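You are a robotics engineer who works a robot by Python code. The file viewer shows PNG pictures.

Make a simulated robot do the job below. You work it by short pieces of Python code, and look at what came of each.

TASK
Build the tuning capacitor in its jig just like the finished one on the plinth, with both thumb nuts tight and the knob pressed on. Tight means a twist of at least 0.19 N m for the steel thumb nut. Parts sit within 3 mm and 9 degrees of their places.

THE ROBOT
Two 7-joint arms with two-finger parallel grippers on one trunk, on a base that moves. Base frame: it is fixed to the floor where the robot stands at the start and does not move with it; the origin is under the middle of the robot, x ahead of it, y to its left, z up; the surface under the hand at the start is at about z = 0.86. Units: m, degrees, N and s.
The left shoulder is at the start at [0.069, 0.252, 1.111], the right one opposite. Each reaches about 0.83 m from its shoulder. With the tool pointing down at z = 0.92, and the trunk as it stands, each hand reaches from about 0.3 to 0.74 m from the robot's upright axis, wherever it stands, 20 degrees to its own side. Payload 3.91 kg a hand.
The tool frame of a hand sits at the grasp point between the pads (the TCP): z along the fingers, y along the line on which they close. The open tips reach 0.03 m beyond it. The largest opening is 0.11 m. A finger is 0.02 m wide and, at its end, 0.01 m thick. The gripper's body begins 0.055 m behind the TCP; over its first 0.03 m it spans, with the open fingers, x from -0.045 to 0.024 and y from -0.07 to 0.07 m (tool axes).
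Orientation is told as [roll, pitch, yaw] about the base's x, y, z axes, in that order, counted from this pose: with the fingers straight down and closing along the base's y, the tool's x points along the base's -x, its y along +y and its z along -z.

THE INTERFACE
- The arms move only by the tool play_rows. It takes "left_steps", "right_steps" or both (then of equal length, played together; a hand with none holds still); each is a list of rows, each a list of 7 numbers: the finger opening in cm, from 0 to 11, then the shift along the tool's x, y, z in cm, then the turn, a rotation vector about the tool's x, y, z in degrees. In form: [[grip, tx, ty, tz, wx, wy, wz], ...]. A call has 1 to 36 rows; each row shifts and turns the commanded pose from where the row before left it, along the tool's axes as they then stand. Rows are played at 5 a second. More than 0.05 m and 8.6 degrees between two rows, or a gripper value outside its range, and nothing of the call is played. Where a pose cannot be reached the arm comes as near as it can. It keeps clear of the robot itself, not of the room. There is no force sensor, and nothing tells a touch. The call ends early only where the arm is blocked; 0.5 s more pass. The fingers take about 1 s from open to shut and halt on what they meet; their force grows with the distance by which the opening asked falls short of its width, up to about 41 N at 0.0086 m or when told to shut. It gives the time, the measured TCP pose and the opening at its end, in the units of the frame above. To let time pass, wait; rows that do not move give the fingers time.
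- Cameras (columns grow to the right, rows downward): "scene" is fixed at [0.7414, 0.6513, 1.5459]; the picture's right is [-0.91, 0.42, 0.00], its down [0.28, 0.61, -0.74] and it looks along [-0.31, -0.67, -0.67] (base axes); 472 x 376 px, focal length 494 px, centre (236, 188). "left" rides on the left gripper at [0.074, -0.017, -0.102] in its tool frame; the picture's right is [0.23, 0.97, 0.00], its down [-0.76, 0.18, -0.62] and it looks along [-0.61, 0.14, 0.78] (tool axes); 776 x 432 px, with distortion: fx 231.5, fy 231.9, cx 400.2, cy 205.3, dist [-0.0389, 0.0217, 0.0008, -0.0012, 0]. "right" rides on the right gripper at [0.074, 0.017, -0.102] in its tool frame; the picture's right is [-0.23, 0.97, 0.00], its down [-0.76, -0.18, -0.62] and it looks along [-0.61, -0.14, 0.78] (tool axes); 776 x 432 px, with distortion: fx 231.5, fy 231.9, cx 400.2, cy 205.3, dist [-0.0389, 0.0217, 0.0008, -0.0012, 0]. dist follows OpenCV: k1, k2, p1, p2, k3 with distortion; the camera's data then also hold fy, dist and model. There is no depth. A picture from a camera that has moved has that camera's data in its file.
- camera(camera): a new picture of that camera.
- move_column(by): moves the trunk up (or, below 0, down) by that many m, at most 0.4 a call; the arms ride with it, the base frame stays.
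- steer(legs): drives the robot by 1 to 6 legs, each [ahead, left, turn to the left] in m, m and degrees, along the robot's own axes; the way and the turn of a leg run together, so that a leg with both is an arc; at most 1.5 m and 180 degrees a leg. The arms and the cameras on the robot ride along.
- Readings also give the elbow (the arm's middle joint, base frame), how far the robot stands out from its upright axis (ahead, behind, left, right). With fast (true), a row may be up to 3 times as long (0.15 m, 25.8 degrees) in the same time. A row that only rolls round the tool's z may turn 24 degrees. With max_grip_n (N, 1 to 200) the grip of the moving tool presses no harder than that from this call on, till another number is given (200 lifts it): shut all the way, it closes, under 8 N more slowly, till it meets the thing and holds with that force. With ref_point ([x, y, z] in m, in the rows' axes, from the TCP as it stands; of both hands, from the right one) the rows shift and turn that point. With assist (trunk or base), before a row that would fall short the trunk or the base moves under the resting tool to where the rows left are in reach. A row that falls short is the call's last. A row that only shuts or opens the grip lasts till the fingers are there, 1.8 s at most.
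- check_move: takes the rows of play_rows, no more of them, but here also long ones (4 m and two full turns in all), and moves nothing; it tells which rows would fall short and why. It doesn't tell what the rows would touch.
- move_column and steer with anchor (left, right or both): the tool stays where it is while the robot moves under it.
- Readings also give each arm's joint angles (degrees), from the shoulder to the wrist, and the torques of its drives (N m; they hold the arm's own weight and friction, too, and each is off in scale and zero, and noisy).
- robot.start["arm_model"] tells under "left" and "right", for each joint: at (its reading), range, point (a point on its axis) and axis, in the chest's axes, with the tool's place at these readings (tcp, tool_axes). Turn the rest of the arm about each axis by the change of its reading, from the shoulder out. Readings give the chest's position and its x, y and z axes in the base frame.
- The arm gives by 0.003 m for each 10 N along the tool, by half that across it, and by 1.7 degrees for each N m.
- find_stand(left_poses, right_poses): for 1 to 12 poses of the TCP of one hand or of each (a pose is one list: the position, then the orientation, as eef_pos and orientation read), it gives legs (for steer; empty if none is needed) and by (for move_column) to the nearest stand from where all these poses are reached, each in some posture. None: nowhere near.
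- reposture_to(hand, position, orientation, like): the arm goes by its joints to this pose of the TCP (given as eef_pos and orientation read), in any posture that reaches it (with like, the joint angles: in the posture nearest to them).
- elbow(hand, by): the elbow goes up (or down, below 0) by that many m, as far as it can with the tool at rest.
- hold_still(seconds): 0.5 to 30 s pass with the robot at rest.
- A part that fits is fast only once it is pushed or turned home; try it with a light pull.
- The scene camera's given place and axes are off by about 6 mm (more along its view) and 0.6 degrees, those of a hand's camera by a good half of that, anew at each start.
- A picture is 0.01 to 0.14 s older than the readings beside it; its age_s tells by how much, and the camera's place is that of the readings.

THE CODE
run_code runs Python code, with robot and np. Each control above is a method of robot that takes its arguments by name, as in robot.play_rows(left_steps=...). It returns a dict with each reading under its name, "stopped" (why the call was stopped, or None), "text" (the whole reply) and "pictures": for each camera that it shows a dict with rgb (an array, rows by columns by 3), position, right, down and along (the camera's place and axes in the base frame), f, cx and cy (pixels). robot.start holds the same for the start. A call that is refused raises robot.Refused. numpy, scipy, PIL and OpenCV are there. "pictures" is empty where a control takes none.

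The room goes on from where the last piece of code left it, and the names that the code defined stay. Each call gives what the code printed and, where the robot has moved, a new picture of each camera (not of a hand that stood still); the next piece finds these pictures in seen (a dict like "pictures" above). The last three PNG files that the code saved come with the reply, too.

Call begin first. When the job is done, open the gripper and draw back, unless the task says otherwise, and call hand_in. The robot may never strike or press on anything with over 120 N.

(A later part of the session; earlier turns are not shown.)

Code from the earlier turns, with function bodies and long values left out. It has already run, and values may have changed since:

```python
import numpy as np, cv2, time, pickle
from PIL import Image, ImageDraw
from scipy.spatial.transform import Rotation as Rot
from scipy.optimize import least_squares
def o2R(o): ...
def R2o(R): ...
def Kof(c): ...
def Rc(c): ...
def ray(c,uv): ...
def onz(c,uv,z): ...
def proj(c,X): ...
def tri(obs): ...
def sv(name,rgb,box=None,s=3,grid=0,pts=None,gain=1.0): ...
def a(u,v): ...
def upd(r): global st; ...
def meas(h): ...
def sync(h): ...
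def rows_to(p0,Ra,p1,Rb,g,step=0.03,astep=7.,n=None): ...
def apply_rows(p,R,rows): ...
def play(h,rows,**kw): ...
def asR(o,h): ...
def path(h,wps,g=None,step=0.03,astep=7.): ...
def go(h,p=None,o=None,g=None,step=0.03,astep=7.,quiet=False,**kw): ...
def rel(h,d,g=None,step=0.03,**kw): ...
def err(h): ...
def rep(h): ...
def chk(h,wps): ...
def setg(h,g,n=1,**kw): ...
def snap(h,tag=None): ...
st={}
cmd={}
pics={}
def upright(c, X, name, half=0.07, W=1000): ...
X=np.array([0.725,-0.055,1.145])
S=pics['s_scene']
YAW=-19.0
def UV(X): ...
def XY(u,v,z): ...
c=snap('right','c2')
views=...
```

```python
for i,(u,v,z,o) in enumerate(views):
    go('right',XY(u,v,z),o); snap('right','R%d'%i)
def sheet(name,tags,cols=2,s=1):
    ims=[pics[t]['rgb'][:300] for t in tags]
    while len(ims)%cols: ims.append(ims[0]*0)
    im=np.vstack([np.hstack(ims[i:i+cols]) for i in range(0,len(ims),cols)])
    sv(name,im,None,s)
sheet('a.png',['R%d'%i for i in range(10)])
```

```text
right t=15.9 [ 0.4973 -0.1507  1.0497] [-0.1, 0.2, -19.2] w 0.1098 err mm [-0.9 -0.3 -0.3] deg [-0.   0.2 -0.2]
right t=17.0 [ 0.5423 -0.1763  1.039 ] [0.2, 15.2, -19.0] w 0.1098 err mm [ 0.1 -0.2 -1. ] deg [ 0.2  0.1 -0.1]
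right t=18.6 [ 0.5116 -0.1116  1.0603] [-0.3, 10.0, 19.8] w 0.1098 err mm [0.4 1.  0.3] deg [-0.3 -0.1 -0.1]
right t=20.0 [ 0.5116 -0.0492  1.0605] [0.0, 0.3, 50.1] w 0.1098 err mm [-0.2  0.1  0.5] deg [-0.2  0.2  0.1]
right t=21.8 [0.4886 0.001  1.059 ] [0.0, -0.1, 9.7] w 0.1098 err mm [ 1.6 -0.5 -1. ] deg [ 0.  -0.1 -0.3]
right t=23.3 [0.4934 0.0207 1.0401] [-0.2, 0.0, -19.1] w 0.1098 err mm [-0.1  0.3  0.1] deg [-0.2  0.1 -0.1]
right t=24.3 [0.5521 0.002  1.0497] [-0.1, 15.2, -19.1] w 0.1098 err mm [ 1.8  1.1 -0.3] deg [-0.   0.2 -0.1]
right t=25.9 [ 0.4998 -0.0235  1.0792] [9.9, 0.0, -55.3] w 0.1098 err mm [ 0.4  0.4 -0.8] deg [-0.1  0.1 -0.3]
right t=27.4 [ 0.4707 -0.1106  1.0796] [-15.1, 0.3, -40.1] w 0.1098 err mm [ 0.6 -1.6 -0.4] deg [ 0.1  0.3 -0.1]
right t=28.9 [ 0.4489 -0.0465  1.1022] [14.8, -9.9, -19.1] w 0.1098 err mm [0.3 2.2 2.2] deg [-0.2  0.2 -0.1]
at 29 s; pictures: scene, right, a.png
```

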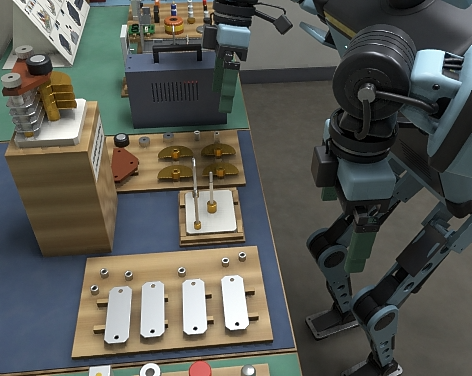

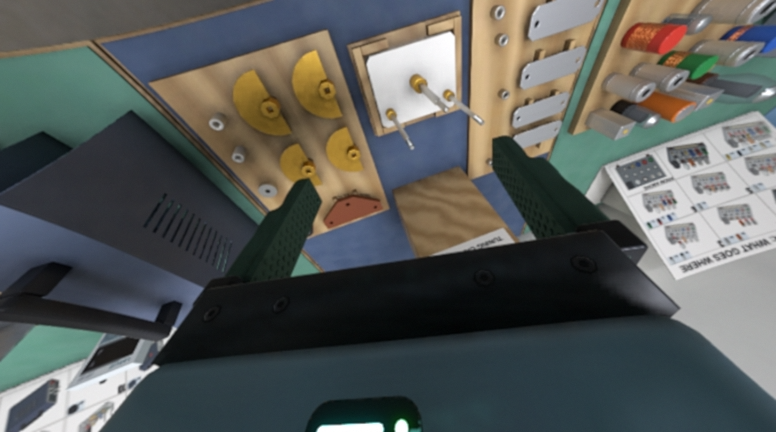

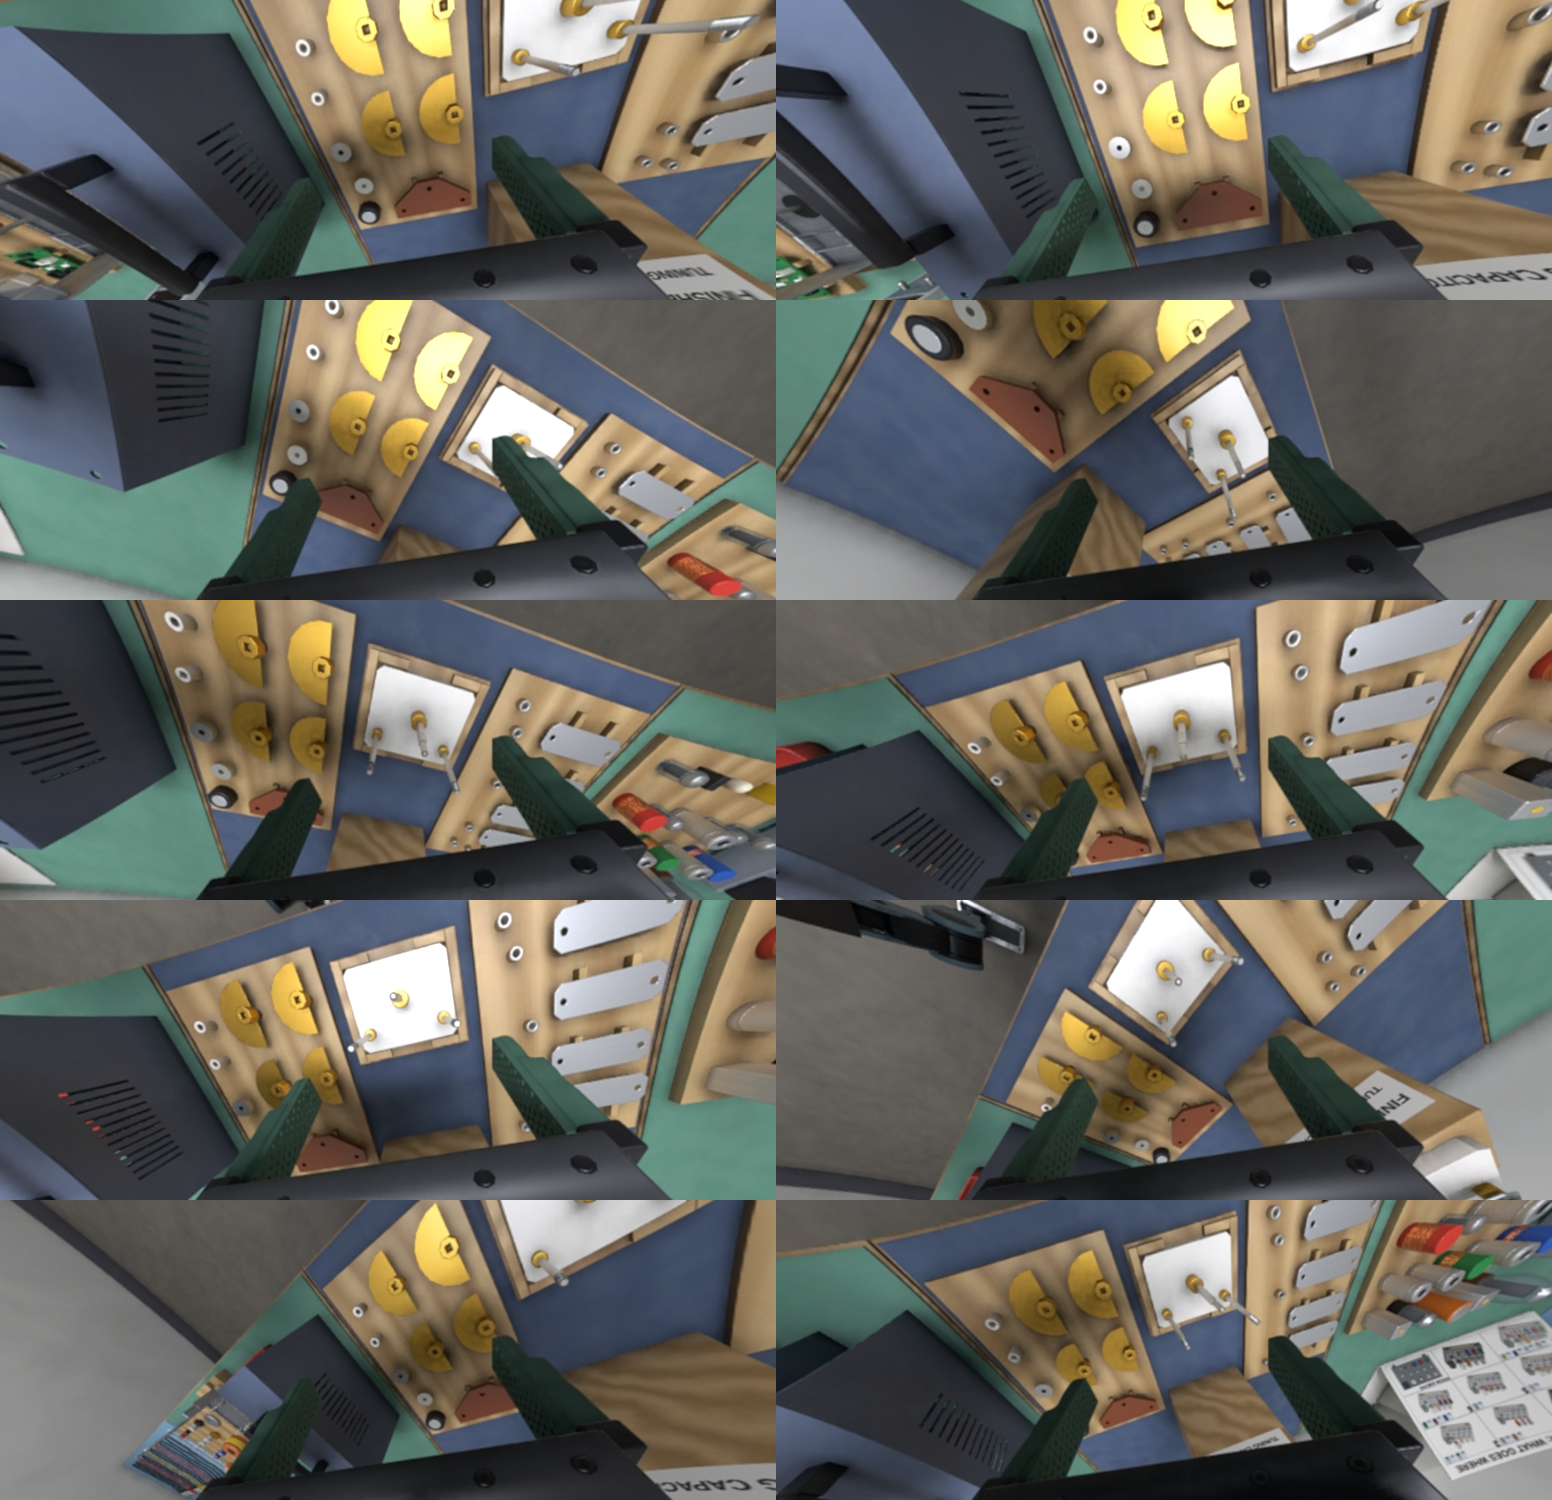

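```python
go('right',XY(0.40,-0.06,1.14),-19)
viewsL=[(0.46,0.36,1.05,[0,0,-19]),(0.54,0.37,1.0,[0,0,-19]),(0.59,0.39,1.02,[0,12,-19]),(0.52,0.33,1.05,[0,10,-55]),(0.50,0.27,1.06,[0,0,-90]),(0.46,0.21,1.06,[0,0,-50]),(0.46,0.19,1.04,[0,0,-19]),(0.52,0.20,1.05,[0,15,-19]),(0.48,0.25,1.08,[-10,0,15]),(0.48,0.33,1.06,[15,0,5]),(0.44,0.30,1.10,[-15,-10,-19])]
r=chk('left',[(XY(u,v,z),o) for u,v,z,o in viewsL])
```

```text
right t=30.6 [ 0.3586 -0.1871  1.1405] [0.1, 0.1, -19.2] w 0.1098 err mm [-0.1 -0.1  0.5] deg [ 0.1  0.1 -0.2]
left hand would fall short: row 2, 3, 4, 5, 6, 7, 8, 9, 10, 11 (row 2: joint 2 at its end (1 is at the shoulder); short by 0.081 m and 0.0 degrees; another posture of the arm reaches the last pose; with assist the robot looks for a place from which the rows are in reach)
at 31 s; pictures: scene, right
```

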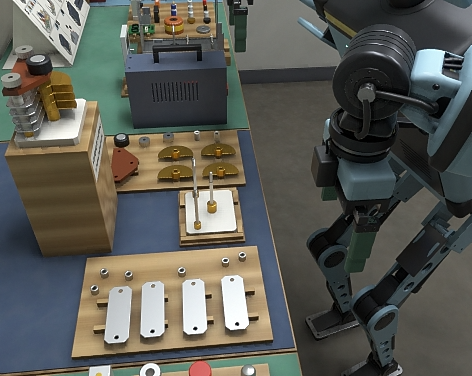

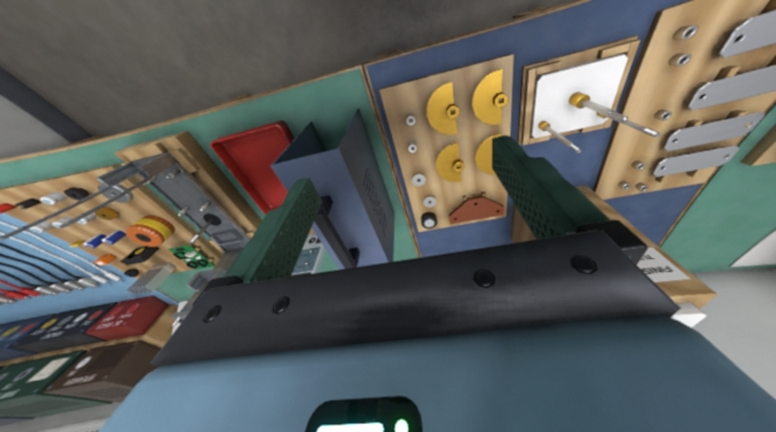

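```python
lib3=r'''
AM=robot.start['arm_model']
def chest():
    return np.array(st['chest position']), np.array(st['chest axes']).T
def fk(h,q,ch=None,full=False):
    m=AM[h]; R=np.eye(3); t=np.zeros(3); pts=[]
    for i in range(7):
        ax=np.array(m['axis'][i]); ax=ax/np.linalg.norm(ax); p=np.array(m['point'][i])
        pts.append(R@p+t)
        Ri=Rot.from_rotvec(ax*np.radians(q[i]-m['at'][i])).as_matrix()
        t=t+R@(p-Ri@p); R=R@Ri
    cp,cR=ch or chest()
    p=cp+cR@(R@np.array(m['tcp'])+t); Rt=cR@R@np.array(m['tool_axes']).T
    if full: return p,Rt,cp+np.array(pts)@cR.T
    return p,Rt
def ik(h,p,R,q0,ch=None,w=1e-4):
    rg=np.array(AM[h]['range']); q0=np.clip(q0,rg[:,0]+1,rg[:,1]-1)
    def f(q):
        a,B=fk(h,q,ch); return np.r_[(a-p)*10,Rot.from_matrix(B@R.T).as_rotvec(),w*np.radians(q-q0)]
    s=least_squares(f,q0,bounds=(rg[:,0],rg[:,1])); return s.x,np.linalg.norm(s.fun[:6])
'''
open('lib3.py','w').write(lib3); exec(lib3)
for h in('left','right'):
    p,R=fk(h,st[h+'_joint angles']); print(h,p,R2o(R),meas(h)[0],st[h+'_joint angles'])
for uv in [(307,318),(322,342),(360,320),(352,372)]: print('foot',UV(onz(S,uv,0.02)))
print('edge',UV(onz(S,(297,345),0.86)),UV(onz(S,(250,130),0.86)))
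for z in(0.4,0.5,0.6): print('knee',z,UV(onz(S,(309,245),z)),UV(onz(S,(354,305),z)))
Ls=pics['s_left']
for z in (0,0.3,0.6): print('trestle',z,UV(onz(Ls,(388,62),z)),UV(onz(Ls,(492,138),z)))
sv('a.png',S['rgb'],(250,150,472,376),4,gain=1.6)
```

```text
left [0.4479 0.319  1.1194] [ -0.1305  -0.1644 -18.9555] [0.4495 0.3194 1.1191] [-15.9, 122.5, 67.1, 106.1, 116.7, -99.0, 27.0]
right [ 0.3579 -0.1878  1.1418] [ -0.1013   0.0709 -19.1872] [ 0.3586 -0.1871  1.1405] [153.4, 46.7, -86.8, 120.6, -54.6, 101.4, -82.6]
foot [ 0.1406 -0.1027  0.02  ]
foot [ 0.1089 -0.0046  0.02  ]
foot [-0.0448 -0.0763  0.02  ]
foot [0.0361 0.1112 0.02  ]
edge [0.3573 0.471  0.86  ] [ 0.3622 -0.0927  0.86  ]
knee 0.4 [ 0.1689 -0.1164  0.4   ] [0.0912 0.1086 0.4   ]
knee 0.5 [ 0.1968 -0.0315  0.5   ] [0.1259 0.1739 0.5   ]
knee 0.6 [0.2248 0.0535 0.6   ] [0.1606 0.2392 0.6   ]
trestle 0 [0.4141 0.4442 0.    ] [0.419  1.1123 0.    ]
trestle 0.3 [0.3779 0.4374 0.3   ] [0.3816 0.9415 0.3   ]
trestle 0.6 [0.3417 0.4306 0.6   ] [0.3442 0.7708 0.6   ]
at 31 s; pictures: a.png
```

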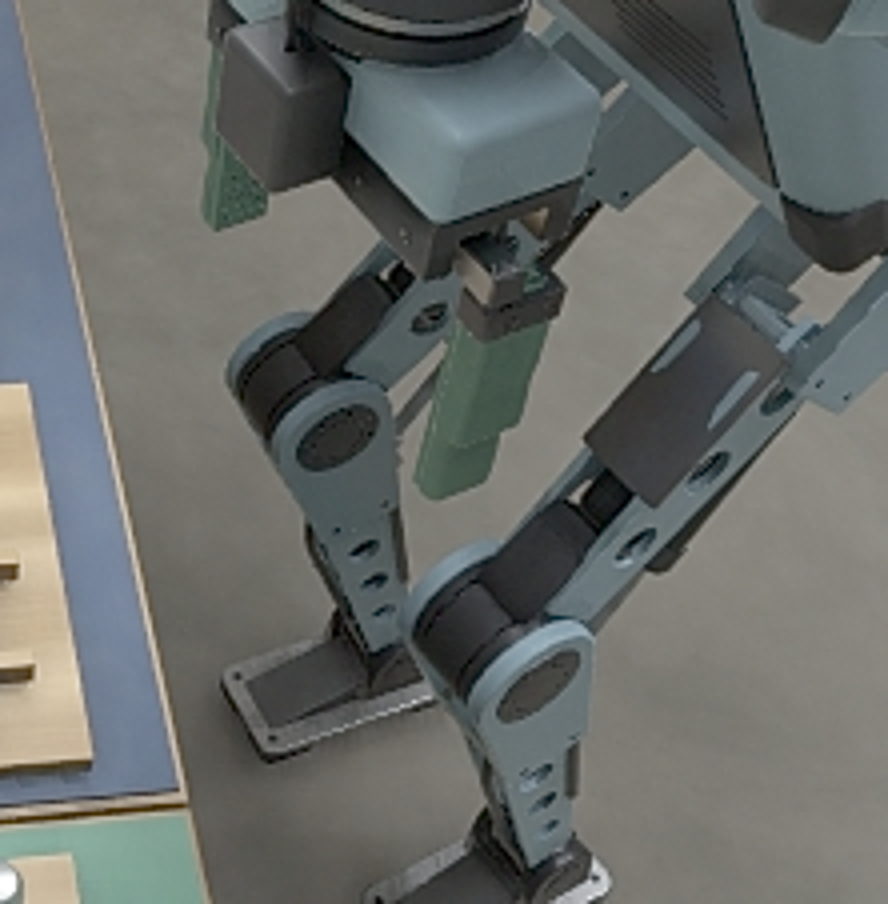

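```python
r=upd(robot.steer(legs=[[0,0,-19],[0.03,0.186,0]])); print(r['text']); sync('left'); sync('right')
print(UV(meas('left')[0]),UV(meas('right')[0]))
rng=np.random.default_rng(0)
def postures(h,p,R,n=40):
    rg=np.array(AM[h]['range']); out=[]
    for i in range(n):
        q,e=ik(h,p,R,rng.uniform(rg[:,0],rg[:,1]))
        if e<5e-3:
            out.append((np.min(np.minimum(q-rg[:,0],rg[:,1]-q)),q,fk(h,q,full=True)[2][3]))
    out.sort(key=lambda x:-x[0]); return out
for h in('left','right'):
    print(h)
    for m,q,e in postures(h,XY(0.5,0.186,0.97),o2R([0,0,-19]))[:14]: print(round(m),q.round(0),UV(e).round(2))
```

```text
time: 34.0
left_eef_pos: [0.6189, 0.3115, 1.1195]
left_orientation: [0.0, -0.1, -38.5]
left_grip_width: 0.11
left_joint angles: [-15.9, 122.6, 67.1, 106.1, 116.7, -99.0, 27.0]
left_joint torques: [14.09, 6.46, 6.24, -2.67, 0.02, 0.01, -0.02]
left_elbow: [0.4673, 0.578, 1.2466]
right_eef_pos: [0.3647, -0.1334, 1.1411]
right_orientation: [-0.1, 0.1, -38.7]
right_grip_width: 0.1098
right_joint angles: [153.4, 46.6, -86.8, 120.6, -54.6, 101.4, -82.6]
right_joint torques: [11.68, -2.89, 4.97, -2.49, -0.07, -0.21, -0.14]
right_elbow: [0.1897, -0.3751, 1.2517]
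trunk travel left (down, up): [-0.375, 0.139]
robot x, y, heading: [0.0905, 0.1647, -19.7]
stands out: [0.5, 0.3, 0.592, 0.539]
chest position: [0.1377, 0.1459, 1.1201]
chest axes: [[0.8249, -0.2927, -0.4836], [0.3348, 0.9423, 0.0008], [0.4554, -0.1626, 0.8753]]
[0.4838 0.496  1.1195] [ 0.3883 -0.0074  1.1411]
left
33 [ 137.   13. -103.   96.  -73.   80. -100.] [0.42 0.48 1.21]
33 [ 134.   14. -100.   96.  -76.   82.  -99.] [0.42 0.48 1.19]
32 [ 134.   14. -100.   96.  -76.   83.  -99.] [0.42 0.48 1.19]
26 [128.  15. -92.  97.  99. -89.  82.] [0.43 0.49 1.16]
18 [ 152.    7. -121.   96.  -57.   64. -108.] [0.39 0.45 1.28]
17 [119.  14. -82.  97.  91. -98.  83.] [0.43 0.48 1.12]
14 [117.  14. -79.  96. -91. 101. -97.] [0.43 0.48 1.1 ]
10 [113.  13. -74.  96. -94. 105. -97.] [0.43 0.48 1.08]
10 [ 113.   13.  -74.   97.   85. -105.   83.] [0.43 0.48 1.08]
8 [ 162.   -1. -135.   97.  140.  -54.   62.] [0.36 0.41 1.32]
0 [ 104.    9.  -63.   97.   76. -115.   81.] [0.43 0.46 1.04]
0 [ 104.    9.  -63.   97.   76. -115.   81.] [0.43 0.46 1.04]
0 [ 104.    9.  -63.   97.   76. -115.   81.] [0.43 0.46 1.04]
0 [ 104.    9.  -63.   96. -104.  115.  -99.] [0.43 0.46 1.04]
right
34 [ 135.   11. -101.   94.  105.  -81.   80.] [ 0.42 -0.11  1.2 ]
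31 [132.  12. -98.  94. 103. -84.  81.] [ 0.42 -0.11  1.18]
28 [ 142.   10. -109.   94.  -68.   75. -102.] [ 0.41 -0.1   1.23]
27 [129.  12. -94.  94. -80.  88. -99.] [ 0.42 -0.11  1.17]
23 [125.  12. -89.  94.  97. -92.  82.] [ 0.43 -0.11  1.15]
22 [ 148.    7. -117.   94.  120.  -68.   74.] [ 0.39 -0.09  1.26]
19 [ 151.    6. -120.   94.  -57.   65. -108.] [ 0.39 -0.08  1.27]
13 [ 116.   11.  -78.   94.   88. -102.   82.] [ 0.43 -0.11  1.1 ]
13 [ 157.    1. -128.   94.  -47.   59. -113.] [ 0.37 -0.06  1.3 ]
4 [ 108.    9.  -68.   94.   80. -111.   81.] [ 0.43 -0.1   1.06]
0 [ 104.    7.  -63.   94.   76. -115.   80.] [ 0.42 -0.09  1.04]
0 [ 104.    7.  -63.   94.   76. -115.   80.] [ 0.42 -0.09  1.04]
0 [ 104.    7.  -63.   94. -104.  115. -100.] [ 0.42 -0.09  1.04]
0 [ 104.    7.  -63.   94.   76. -115.   80.] [ 0.42 -0.09  1.04]
at 34 s; pictures: scene, right, left
```

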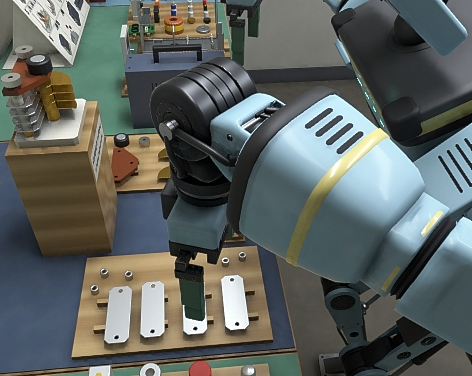

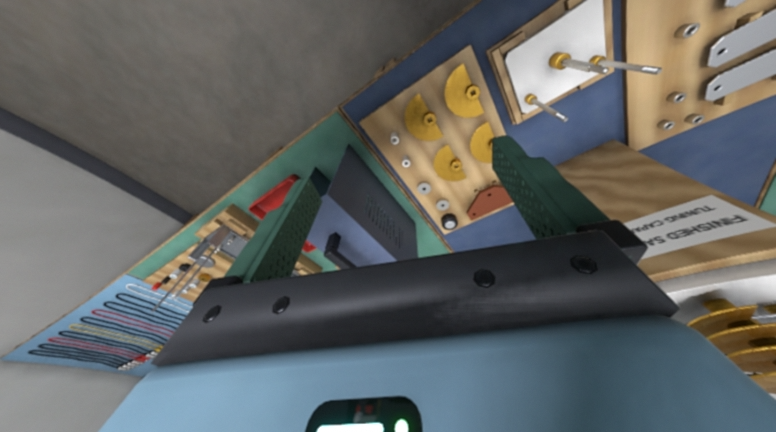

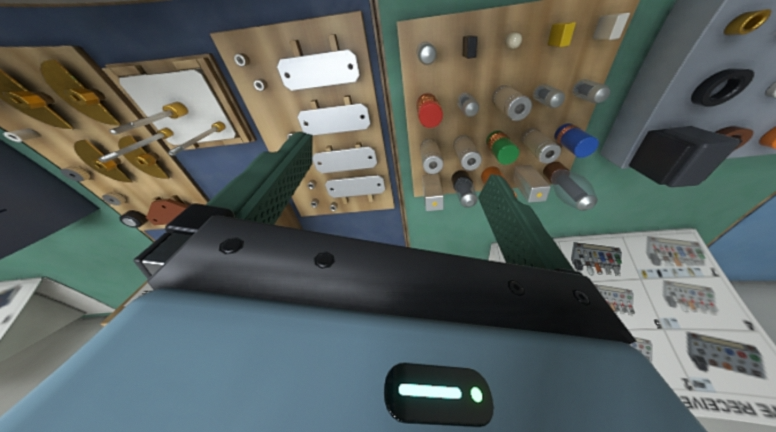

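```python
go('right',XY(0.40,-0.03,1.14),-19)
go('left',XY(0.42,0.52,1.18),-19)
pt=XY(0.42,0.50,1.18)
for like in ([137,35,-100,110,-65,95,-90],[137,35,-100,110,115,-95,90]):
    q,e=ik('left',pt,o2R([0,0,-19]),np.array(like,float)); print(q.round(0),e,UV(fk('left',q,full=True)[2][3]))
q,e=ik('left',pt,o2R([0,0,-19]),np.array([150,40,-100,110,115,-95,90.]))
try:
    r=upd(robot.reposture_to(hand='left',position=list(pt),orientation=[0,0,-19],like=list(q))); print(r['text']); sync('left')
except robot.Refused as ex: print('refused',ex)
```

```text
right t=34.9 [ 0.3695 -0.1581  1.1399] [-0.1, 0.2, -19.2] w 0.1098 err mm [ 1.1  0.5 -0.1] deg [-0.   0.2 -0.2]
left t=36.4 [0.5673 0.3596 1.1776] [-0.2, 0.1, -19.1] w 0.11 err mm [ 0.9  4.7 -2.4] deg [-0.2  0.2 -0.1]
[ 157.   62.  -89.  111.  -59.  115. -123.] 7.078822017958646e-09 [0.2495 0.7132 1.2261]
[ 157.   62.  -89.  111.  121. -115.   57.] 7.067154067538959e-09 [0.2495 0.7133 1.226 ]
time: 42.9
left_eef_pos: [0.5601, 0.3363, 1.1811]
left_orientation: [-0.1, 0.1, -19.2]
left_grip_width: 0.11
left_joint angles: [157.1, 61.6, -88.0, 110.2, 121.6, -115.7, 56.7]
left_joint torques: [11.34, -5.78, 5.3, -2.8, 0.06, -0.01, 0.0]
left_elbow: [0.4689, 0.5915, 1.2225]
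right_eef_pos: [0.3695, -0.1576, 1.1404]
right_orientation: [-0.1, 0.1, -19.3]
right_grip_width: 0.1098
right_joint angles: [149.9, 49.4, -83.5, 119.1, -56.9, 105.2, -104.9]
right_joint torques: [11.73, -3.9, 4.75, -1.97, -0.13, -0.24, -0.13]
right_elbow: [0.1843, -0.3852, 1.2353]
trunk travel left (down, up): [-0.375, 0.139]
robot x, y, heading: [0.0908, 0.1652, -19.7]
stands out: [0.437, 0.3, 0.599, 0.552]
chest position: [0.1391, 0.1467, 1.1179]
chest axes: [[0.8234, -0.2925, -0.4863], [0.3348, 0.9423, 0.0], [0.4582, -0.1628, 0.8738]]
at 43 s; pictures: scene, right, left
```

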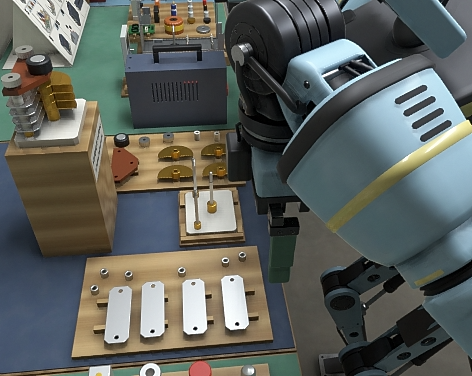

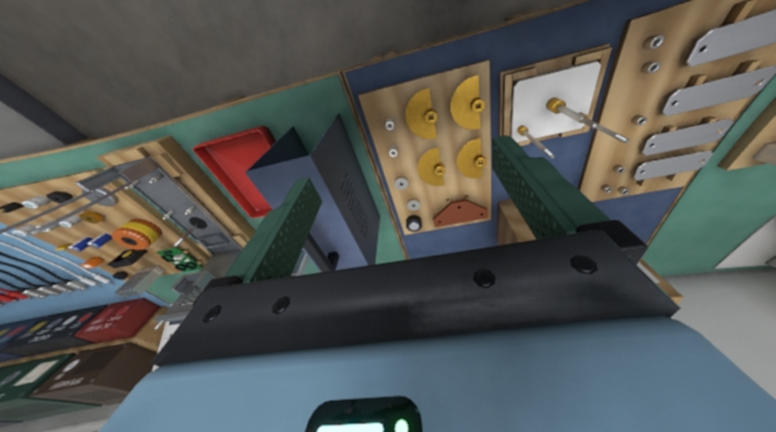

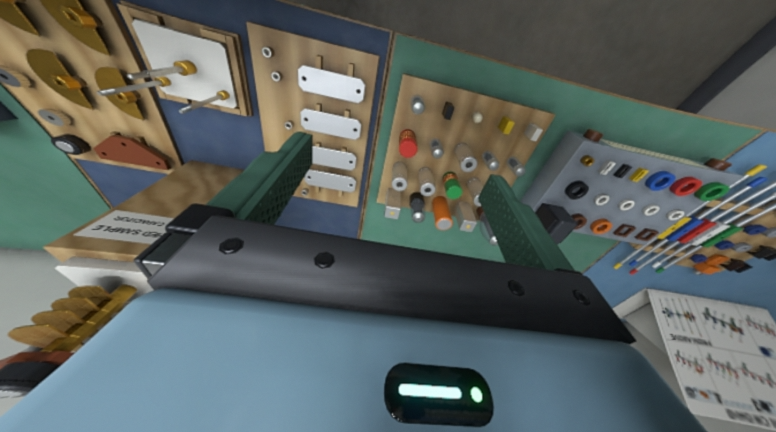

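```python
cmd['left']=(pt.copy(),o2R([0,0,-19]))
r=chk('left',[(XY(u,v,z),o) for u,v,z,o in viewsL])
if 'every row' in r['text']:
    for i,(u,v,z,o) in enumerate(viewsL):
        go('left',XY(u,v,z),o); snap('left','L%d'%i)
    sheet('a.png',['L%d'%i for i in range(11)])
```

```text
every row is in reach
left t=44.7 [0.551  0.1914 1.0492] [0.1, 0.2, -19.3] w 0.11 err mm [-1.1  0.8 -0.8] deg [ 0.2  0.2 -0.3]
left t=46.0 [0.6325 0.1761 0.9982] [0.0, 0.2, -19.3] w 0.11 err mm [ 1.5  2.1 -1.8] deg [ 0.1  0.2 -0.3]
left t=47.5 [0.685  0.177  1.0183] [-0.3, 12.0, -19.0] w 0.11 err mm [ 0.2  0.3 -1.7] deg [-0.3  0.1  0.1]
left t=49.2 [0.5984 0.1426 1.0492] [0.1, 9.9, -55.2] w 0.11 err mm [-0.7 -0.1 -0.8] deg [-0.  -0.1 -0.2]
left t=50.8 [0.5605 0.0913 1.0581] [-0.1, 0.4, -90.2] w 0.11 err mm [-0.2 -1.2 -1.9] deg [ 0.4  0.1 -0.2]
left t=52.5 [0.5028 0.0471 1.0594] [0.0, 0.0, -50.1] w 0.11 err mm [-0.5 -1.7 -0.6] deg [-0.   0.  -0.1]
left t=54.1 [0.4975 0.029  1.0401] [0.3, 0.2, -19.1] w 0.11 err mm [ 0.7 -0.9  0.1] deg [ 0.3  0.1 -0.1]
left t=55.2 [0.5579 0.0193 1.0503] [0.2, 15.3, -19.1] w 0.11 err mm [ 1.1 -0.5  0.3] deg [ 0.3  0.2 -0.2]
left t=56.7 [0.5352 0.079  1.0792] [-10.0, 0.0, 15.1] w 0.11 err mm [-0.  -1.1 -0.8] deg [ 0.  -0.   0.1]
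left t=57.9 [0.5623 0.1549 1.0609] [15.1, 0.3, 4.6] w 0.11 err mm [ 1.  -0.8  0.9] deg [ 0.1  0.3 -0.4]
left t=59.6 [0.5137 0.1386 1.1   ] [-14.9, -10.0, -19.0] w 0.11 err mm [ 0.  -1.8  0. ] deg [ 0.1 -0.   0. ]
at 60 s; pictures: scene, left, a.png
```

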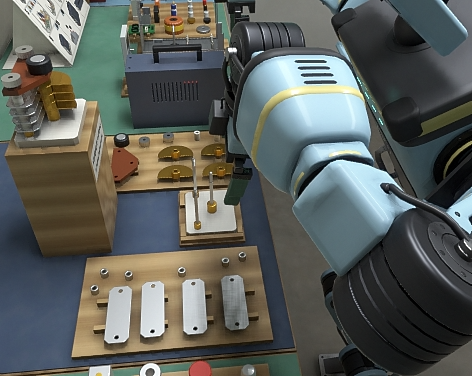

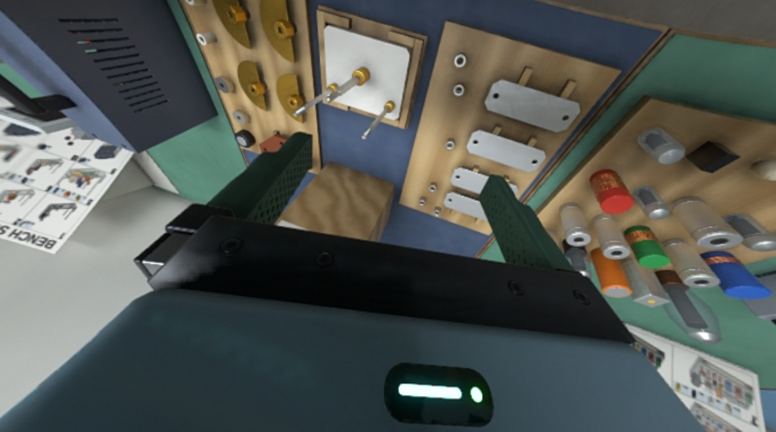

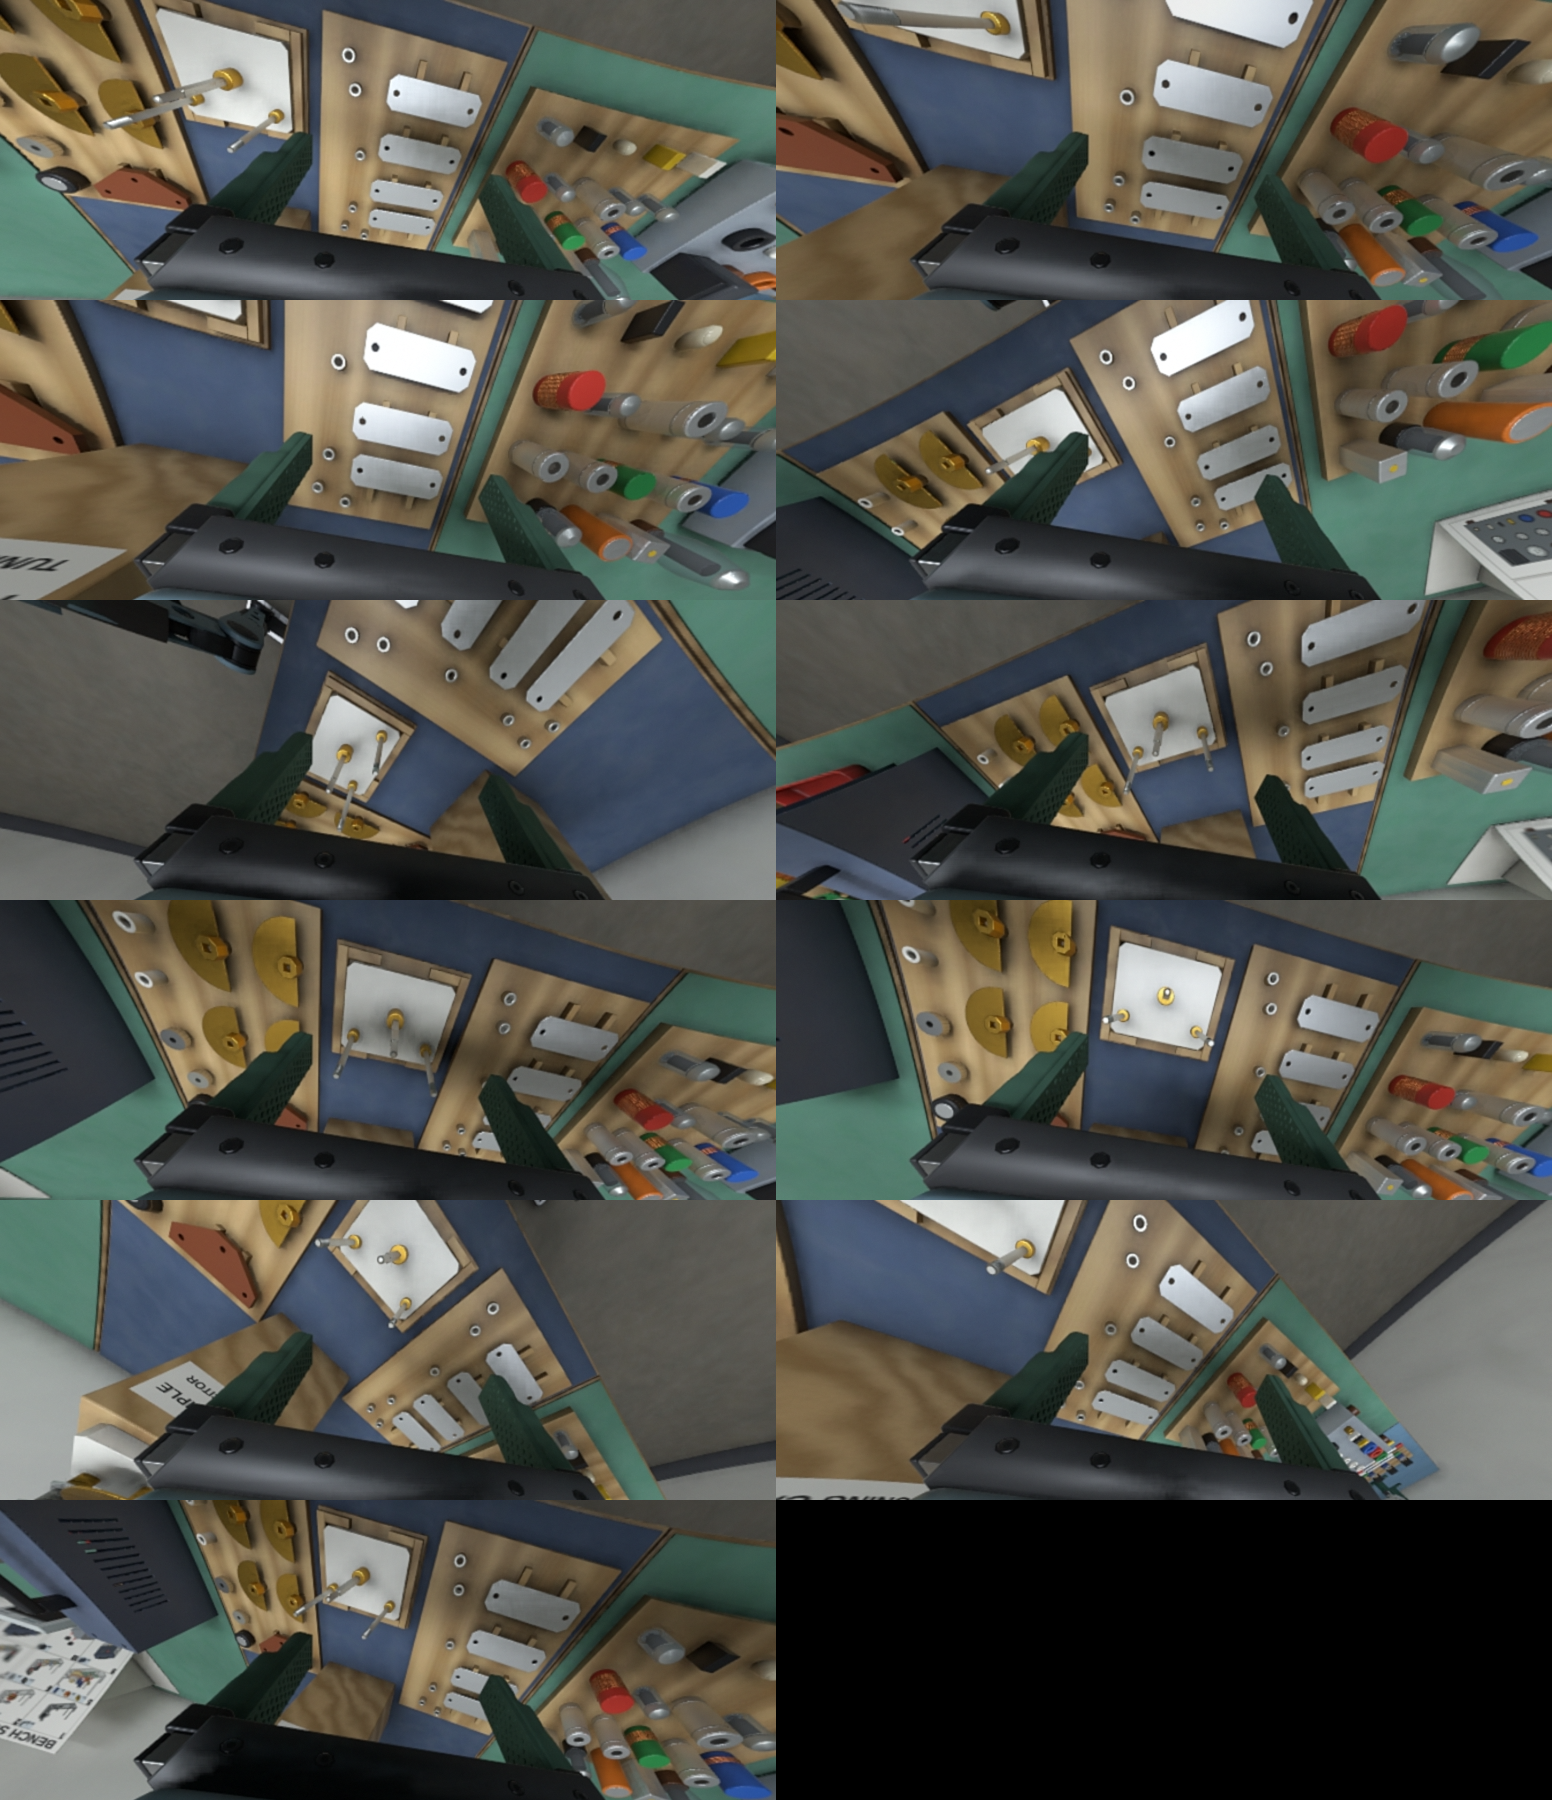

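```python
def XYv(U):
    U=np.array(U,float); a=np.radians(YAW)
    return np.stack([np.cos(a)*U[...,0]-np.sin(a)*U[...,1],np.sin(a)*U[...,0]+np.cos(a)*U[...,1],U[...,2]],-1)
def ortho(c,u0,v0,z,hu,hv=None,res=0.00025,grid=0.01,name=None,gain=1.0,curves=None):
    hv=hv or hu
    us=np.arange(u0+hu,u0-hu,-res); vs=np.arange(v0+hv,v0-hv,-res)
    V,U=np.meshgrid(vs,us)
    uv=proj(c,XYv(np.stack([U,V,U*0+z],-1)).reshape(-1,3)).reshape(U.shape+(2,)).astype(np.float32)
    a=cv2.remap(c['rgb'],uv[...,0],uv[...,1],cv2.INTER_CUBIC)
    if gain!=1: a=(255*(a/255.)**(1/gain)).astype(np.uint8)
    im=Image.fromarray(a); d=ImageDraw.Draw(im)
    if grid:
        for u in np.arange(np.ceil((u0-hu)/grid)*grid,u0+hu,grid):
            y=(u0+hu-u)/res; d.text((0,y-5),'%.0f'%(u*1000),fill=(255,0,255))
            for v in np.arange(np.ceil((v0-hv)/grid)*grid,v0+hv,grid):
                x=(v0+hv-v)/res; d.ellipse([x-1,y-1,x+1,y+1],fill=(0,255,255))
        for v in np.arange(np.ceil((v0-hv)/grid)*grid,v0+hv,grid):
            x=(v0+hv-v)/res; d.text((x-8,0),'%.0f'%(v*1000),fill=(255,0,255))
    if curves is not None:
        for p in curves:
            x=(v0+hv-p[1])/res; y=(u0+hu-p[0])/res; d.point([x,y],fill=(255,0,0))
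    if name: im.save(name)
    return im
ortho(pics['L0'],0.55,0.36,0.866,0.19,0.13,name='a.png',res=0.0003)
ortho(pics['R2'],0.54,0.02,0.866,0.19,0.13,name='b.png',res=0.0003)
ortho(pics['R6'],0.47,0.186,0.88,0.09,0.09,name='c.png',res=0.00018)
pickle.dump(pics,open('pics.pkl','wb'))
```

```text
at 60 s; pictures: a.png, b.png, c.png
```

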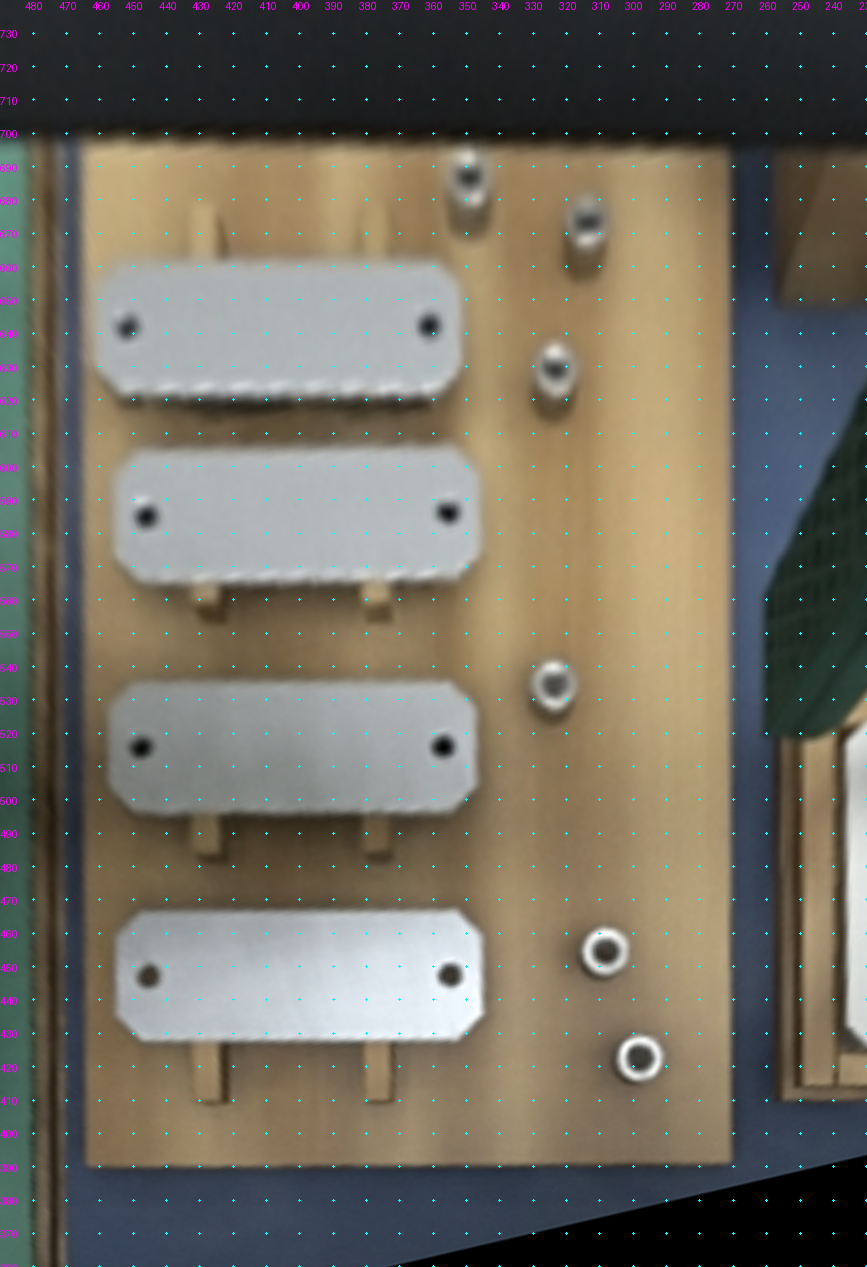

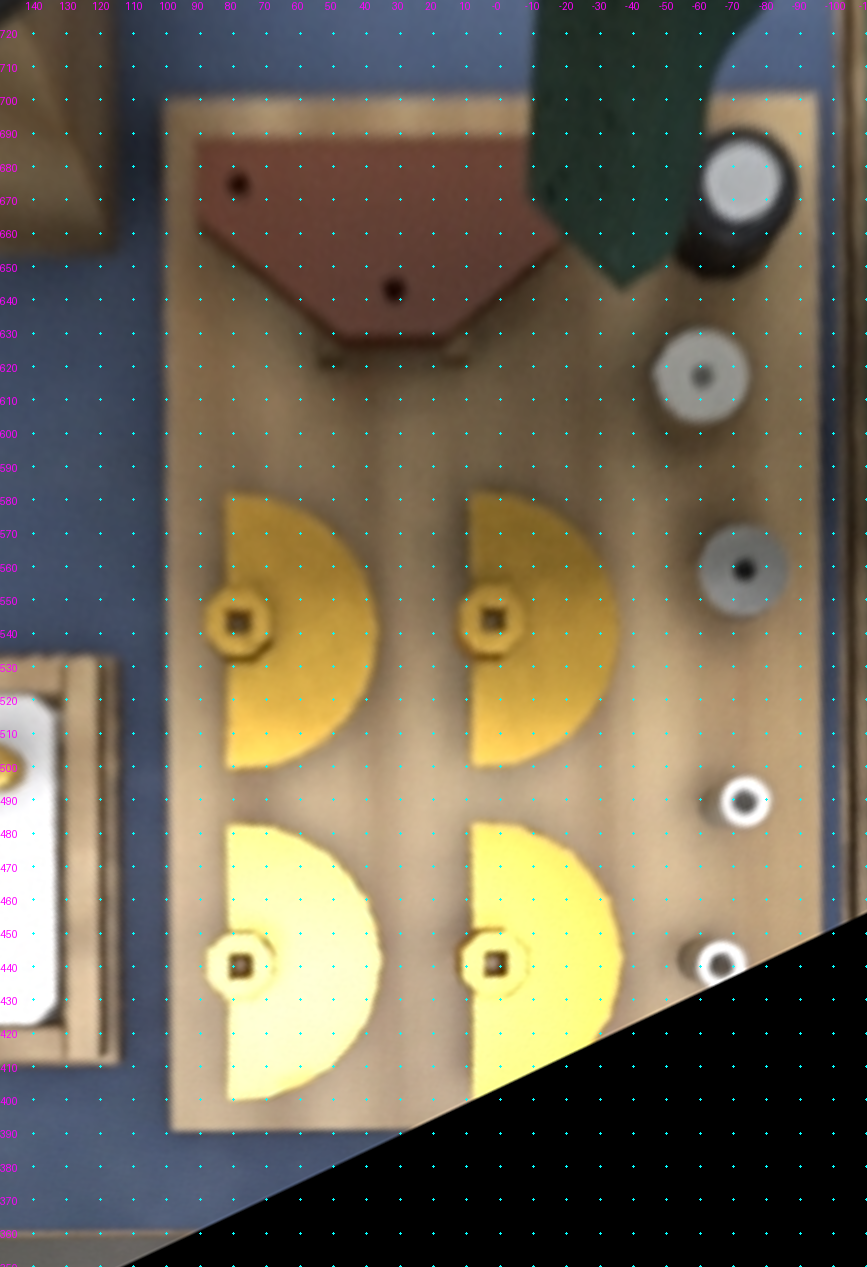

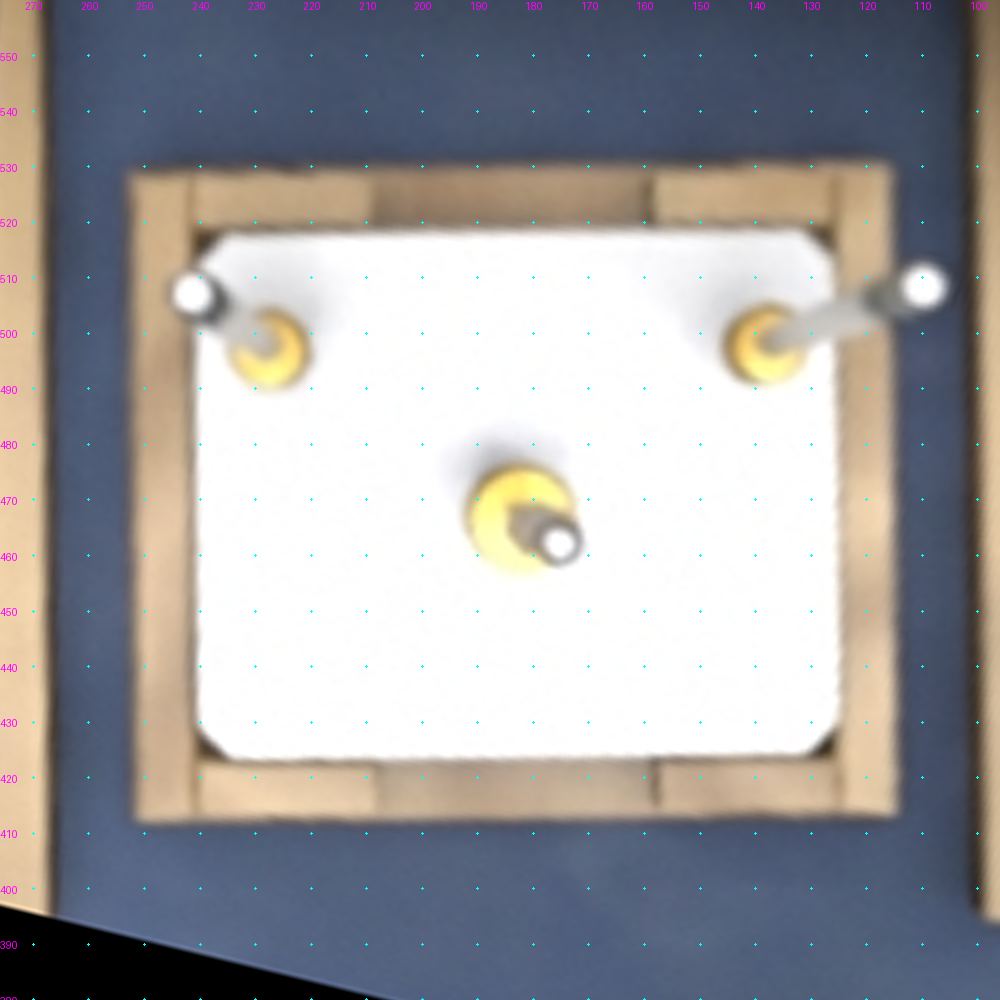

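```python
NOM={}
for h in('left','right'):
    ts=[];rs=[]
    for t,c in pics.items():
        if c['cam']==h:
            p,R=c[h+'_pose']; ts.append(R.T@(c['position']-p)); rs.append(R.T@Rc(c))
    Rm=Rot.from_matrix(rs).mean().as_matrix()
    NOM[h]=(np.mean(ts,0),Rm)
    print(h,np.mean(ts,0),np.std(ts,0)*1000,np.degrees(np.std([Rot.from_matrix(Rm.T@r).as_rotvec() for r in rs],0)))
    print(Rm.T)
# gripper masks: static pixels
for h,tg in(('left',['L%d'%i for i in range(11)]),('right',['R%d'%i for i in range(10)])):
    A=np.array([pics[t]['rgb'] for t in tg]).astype(float)
    sv(h+'_mean.png',A.mean(0).astype(np.uint8),(120,100,700,380),2.6,grid=20,gain=1.8)
```

```text
left [ 0.0737 -0.016  -0.1023] [0.83   0.9866 1.1797] [0.077  0.1039 0.075 ]
[[ 0.2274  0.9738  0.0002]
 [-0.7613  0.1779 -0.6235]
 [-0.6072  0.1416  0.7818]]
right [ 0.0742  0.017  -0.1018] [1.0938 0.8358 0.5939] [0.0738 0.0786 0.088 ]
[[-0.2279  0.9737 -0.0003]
 [-0.7614 -0.1785 -0.6232]
 [-0.6069 -0.1418  0.7821]]
at 60 s; pictures: left_mean.png, right_mean.png
```

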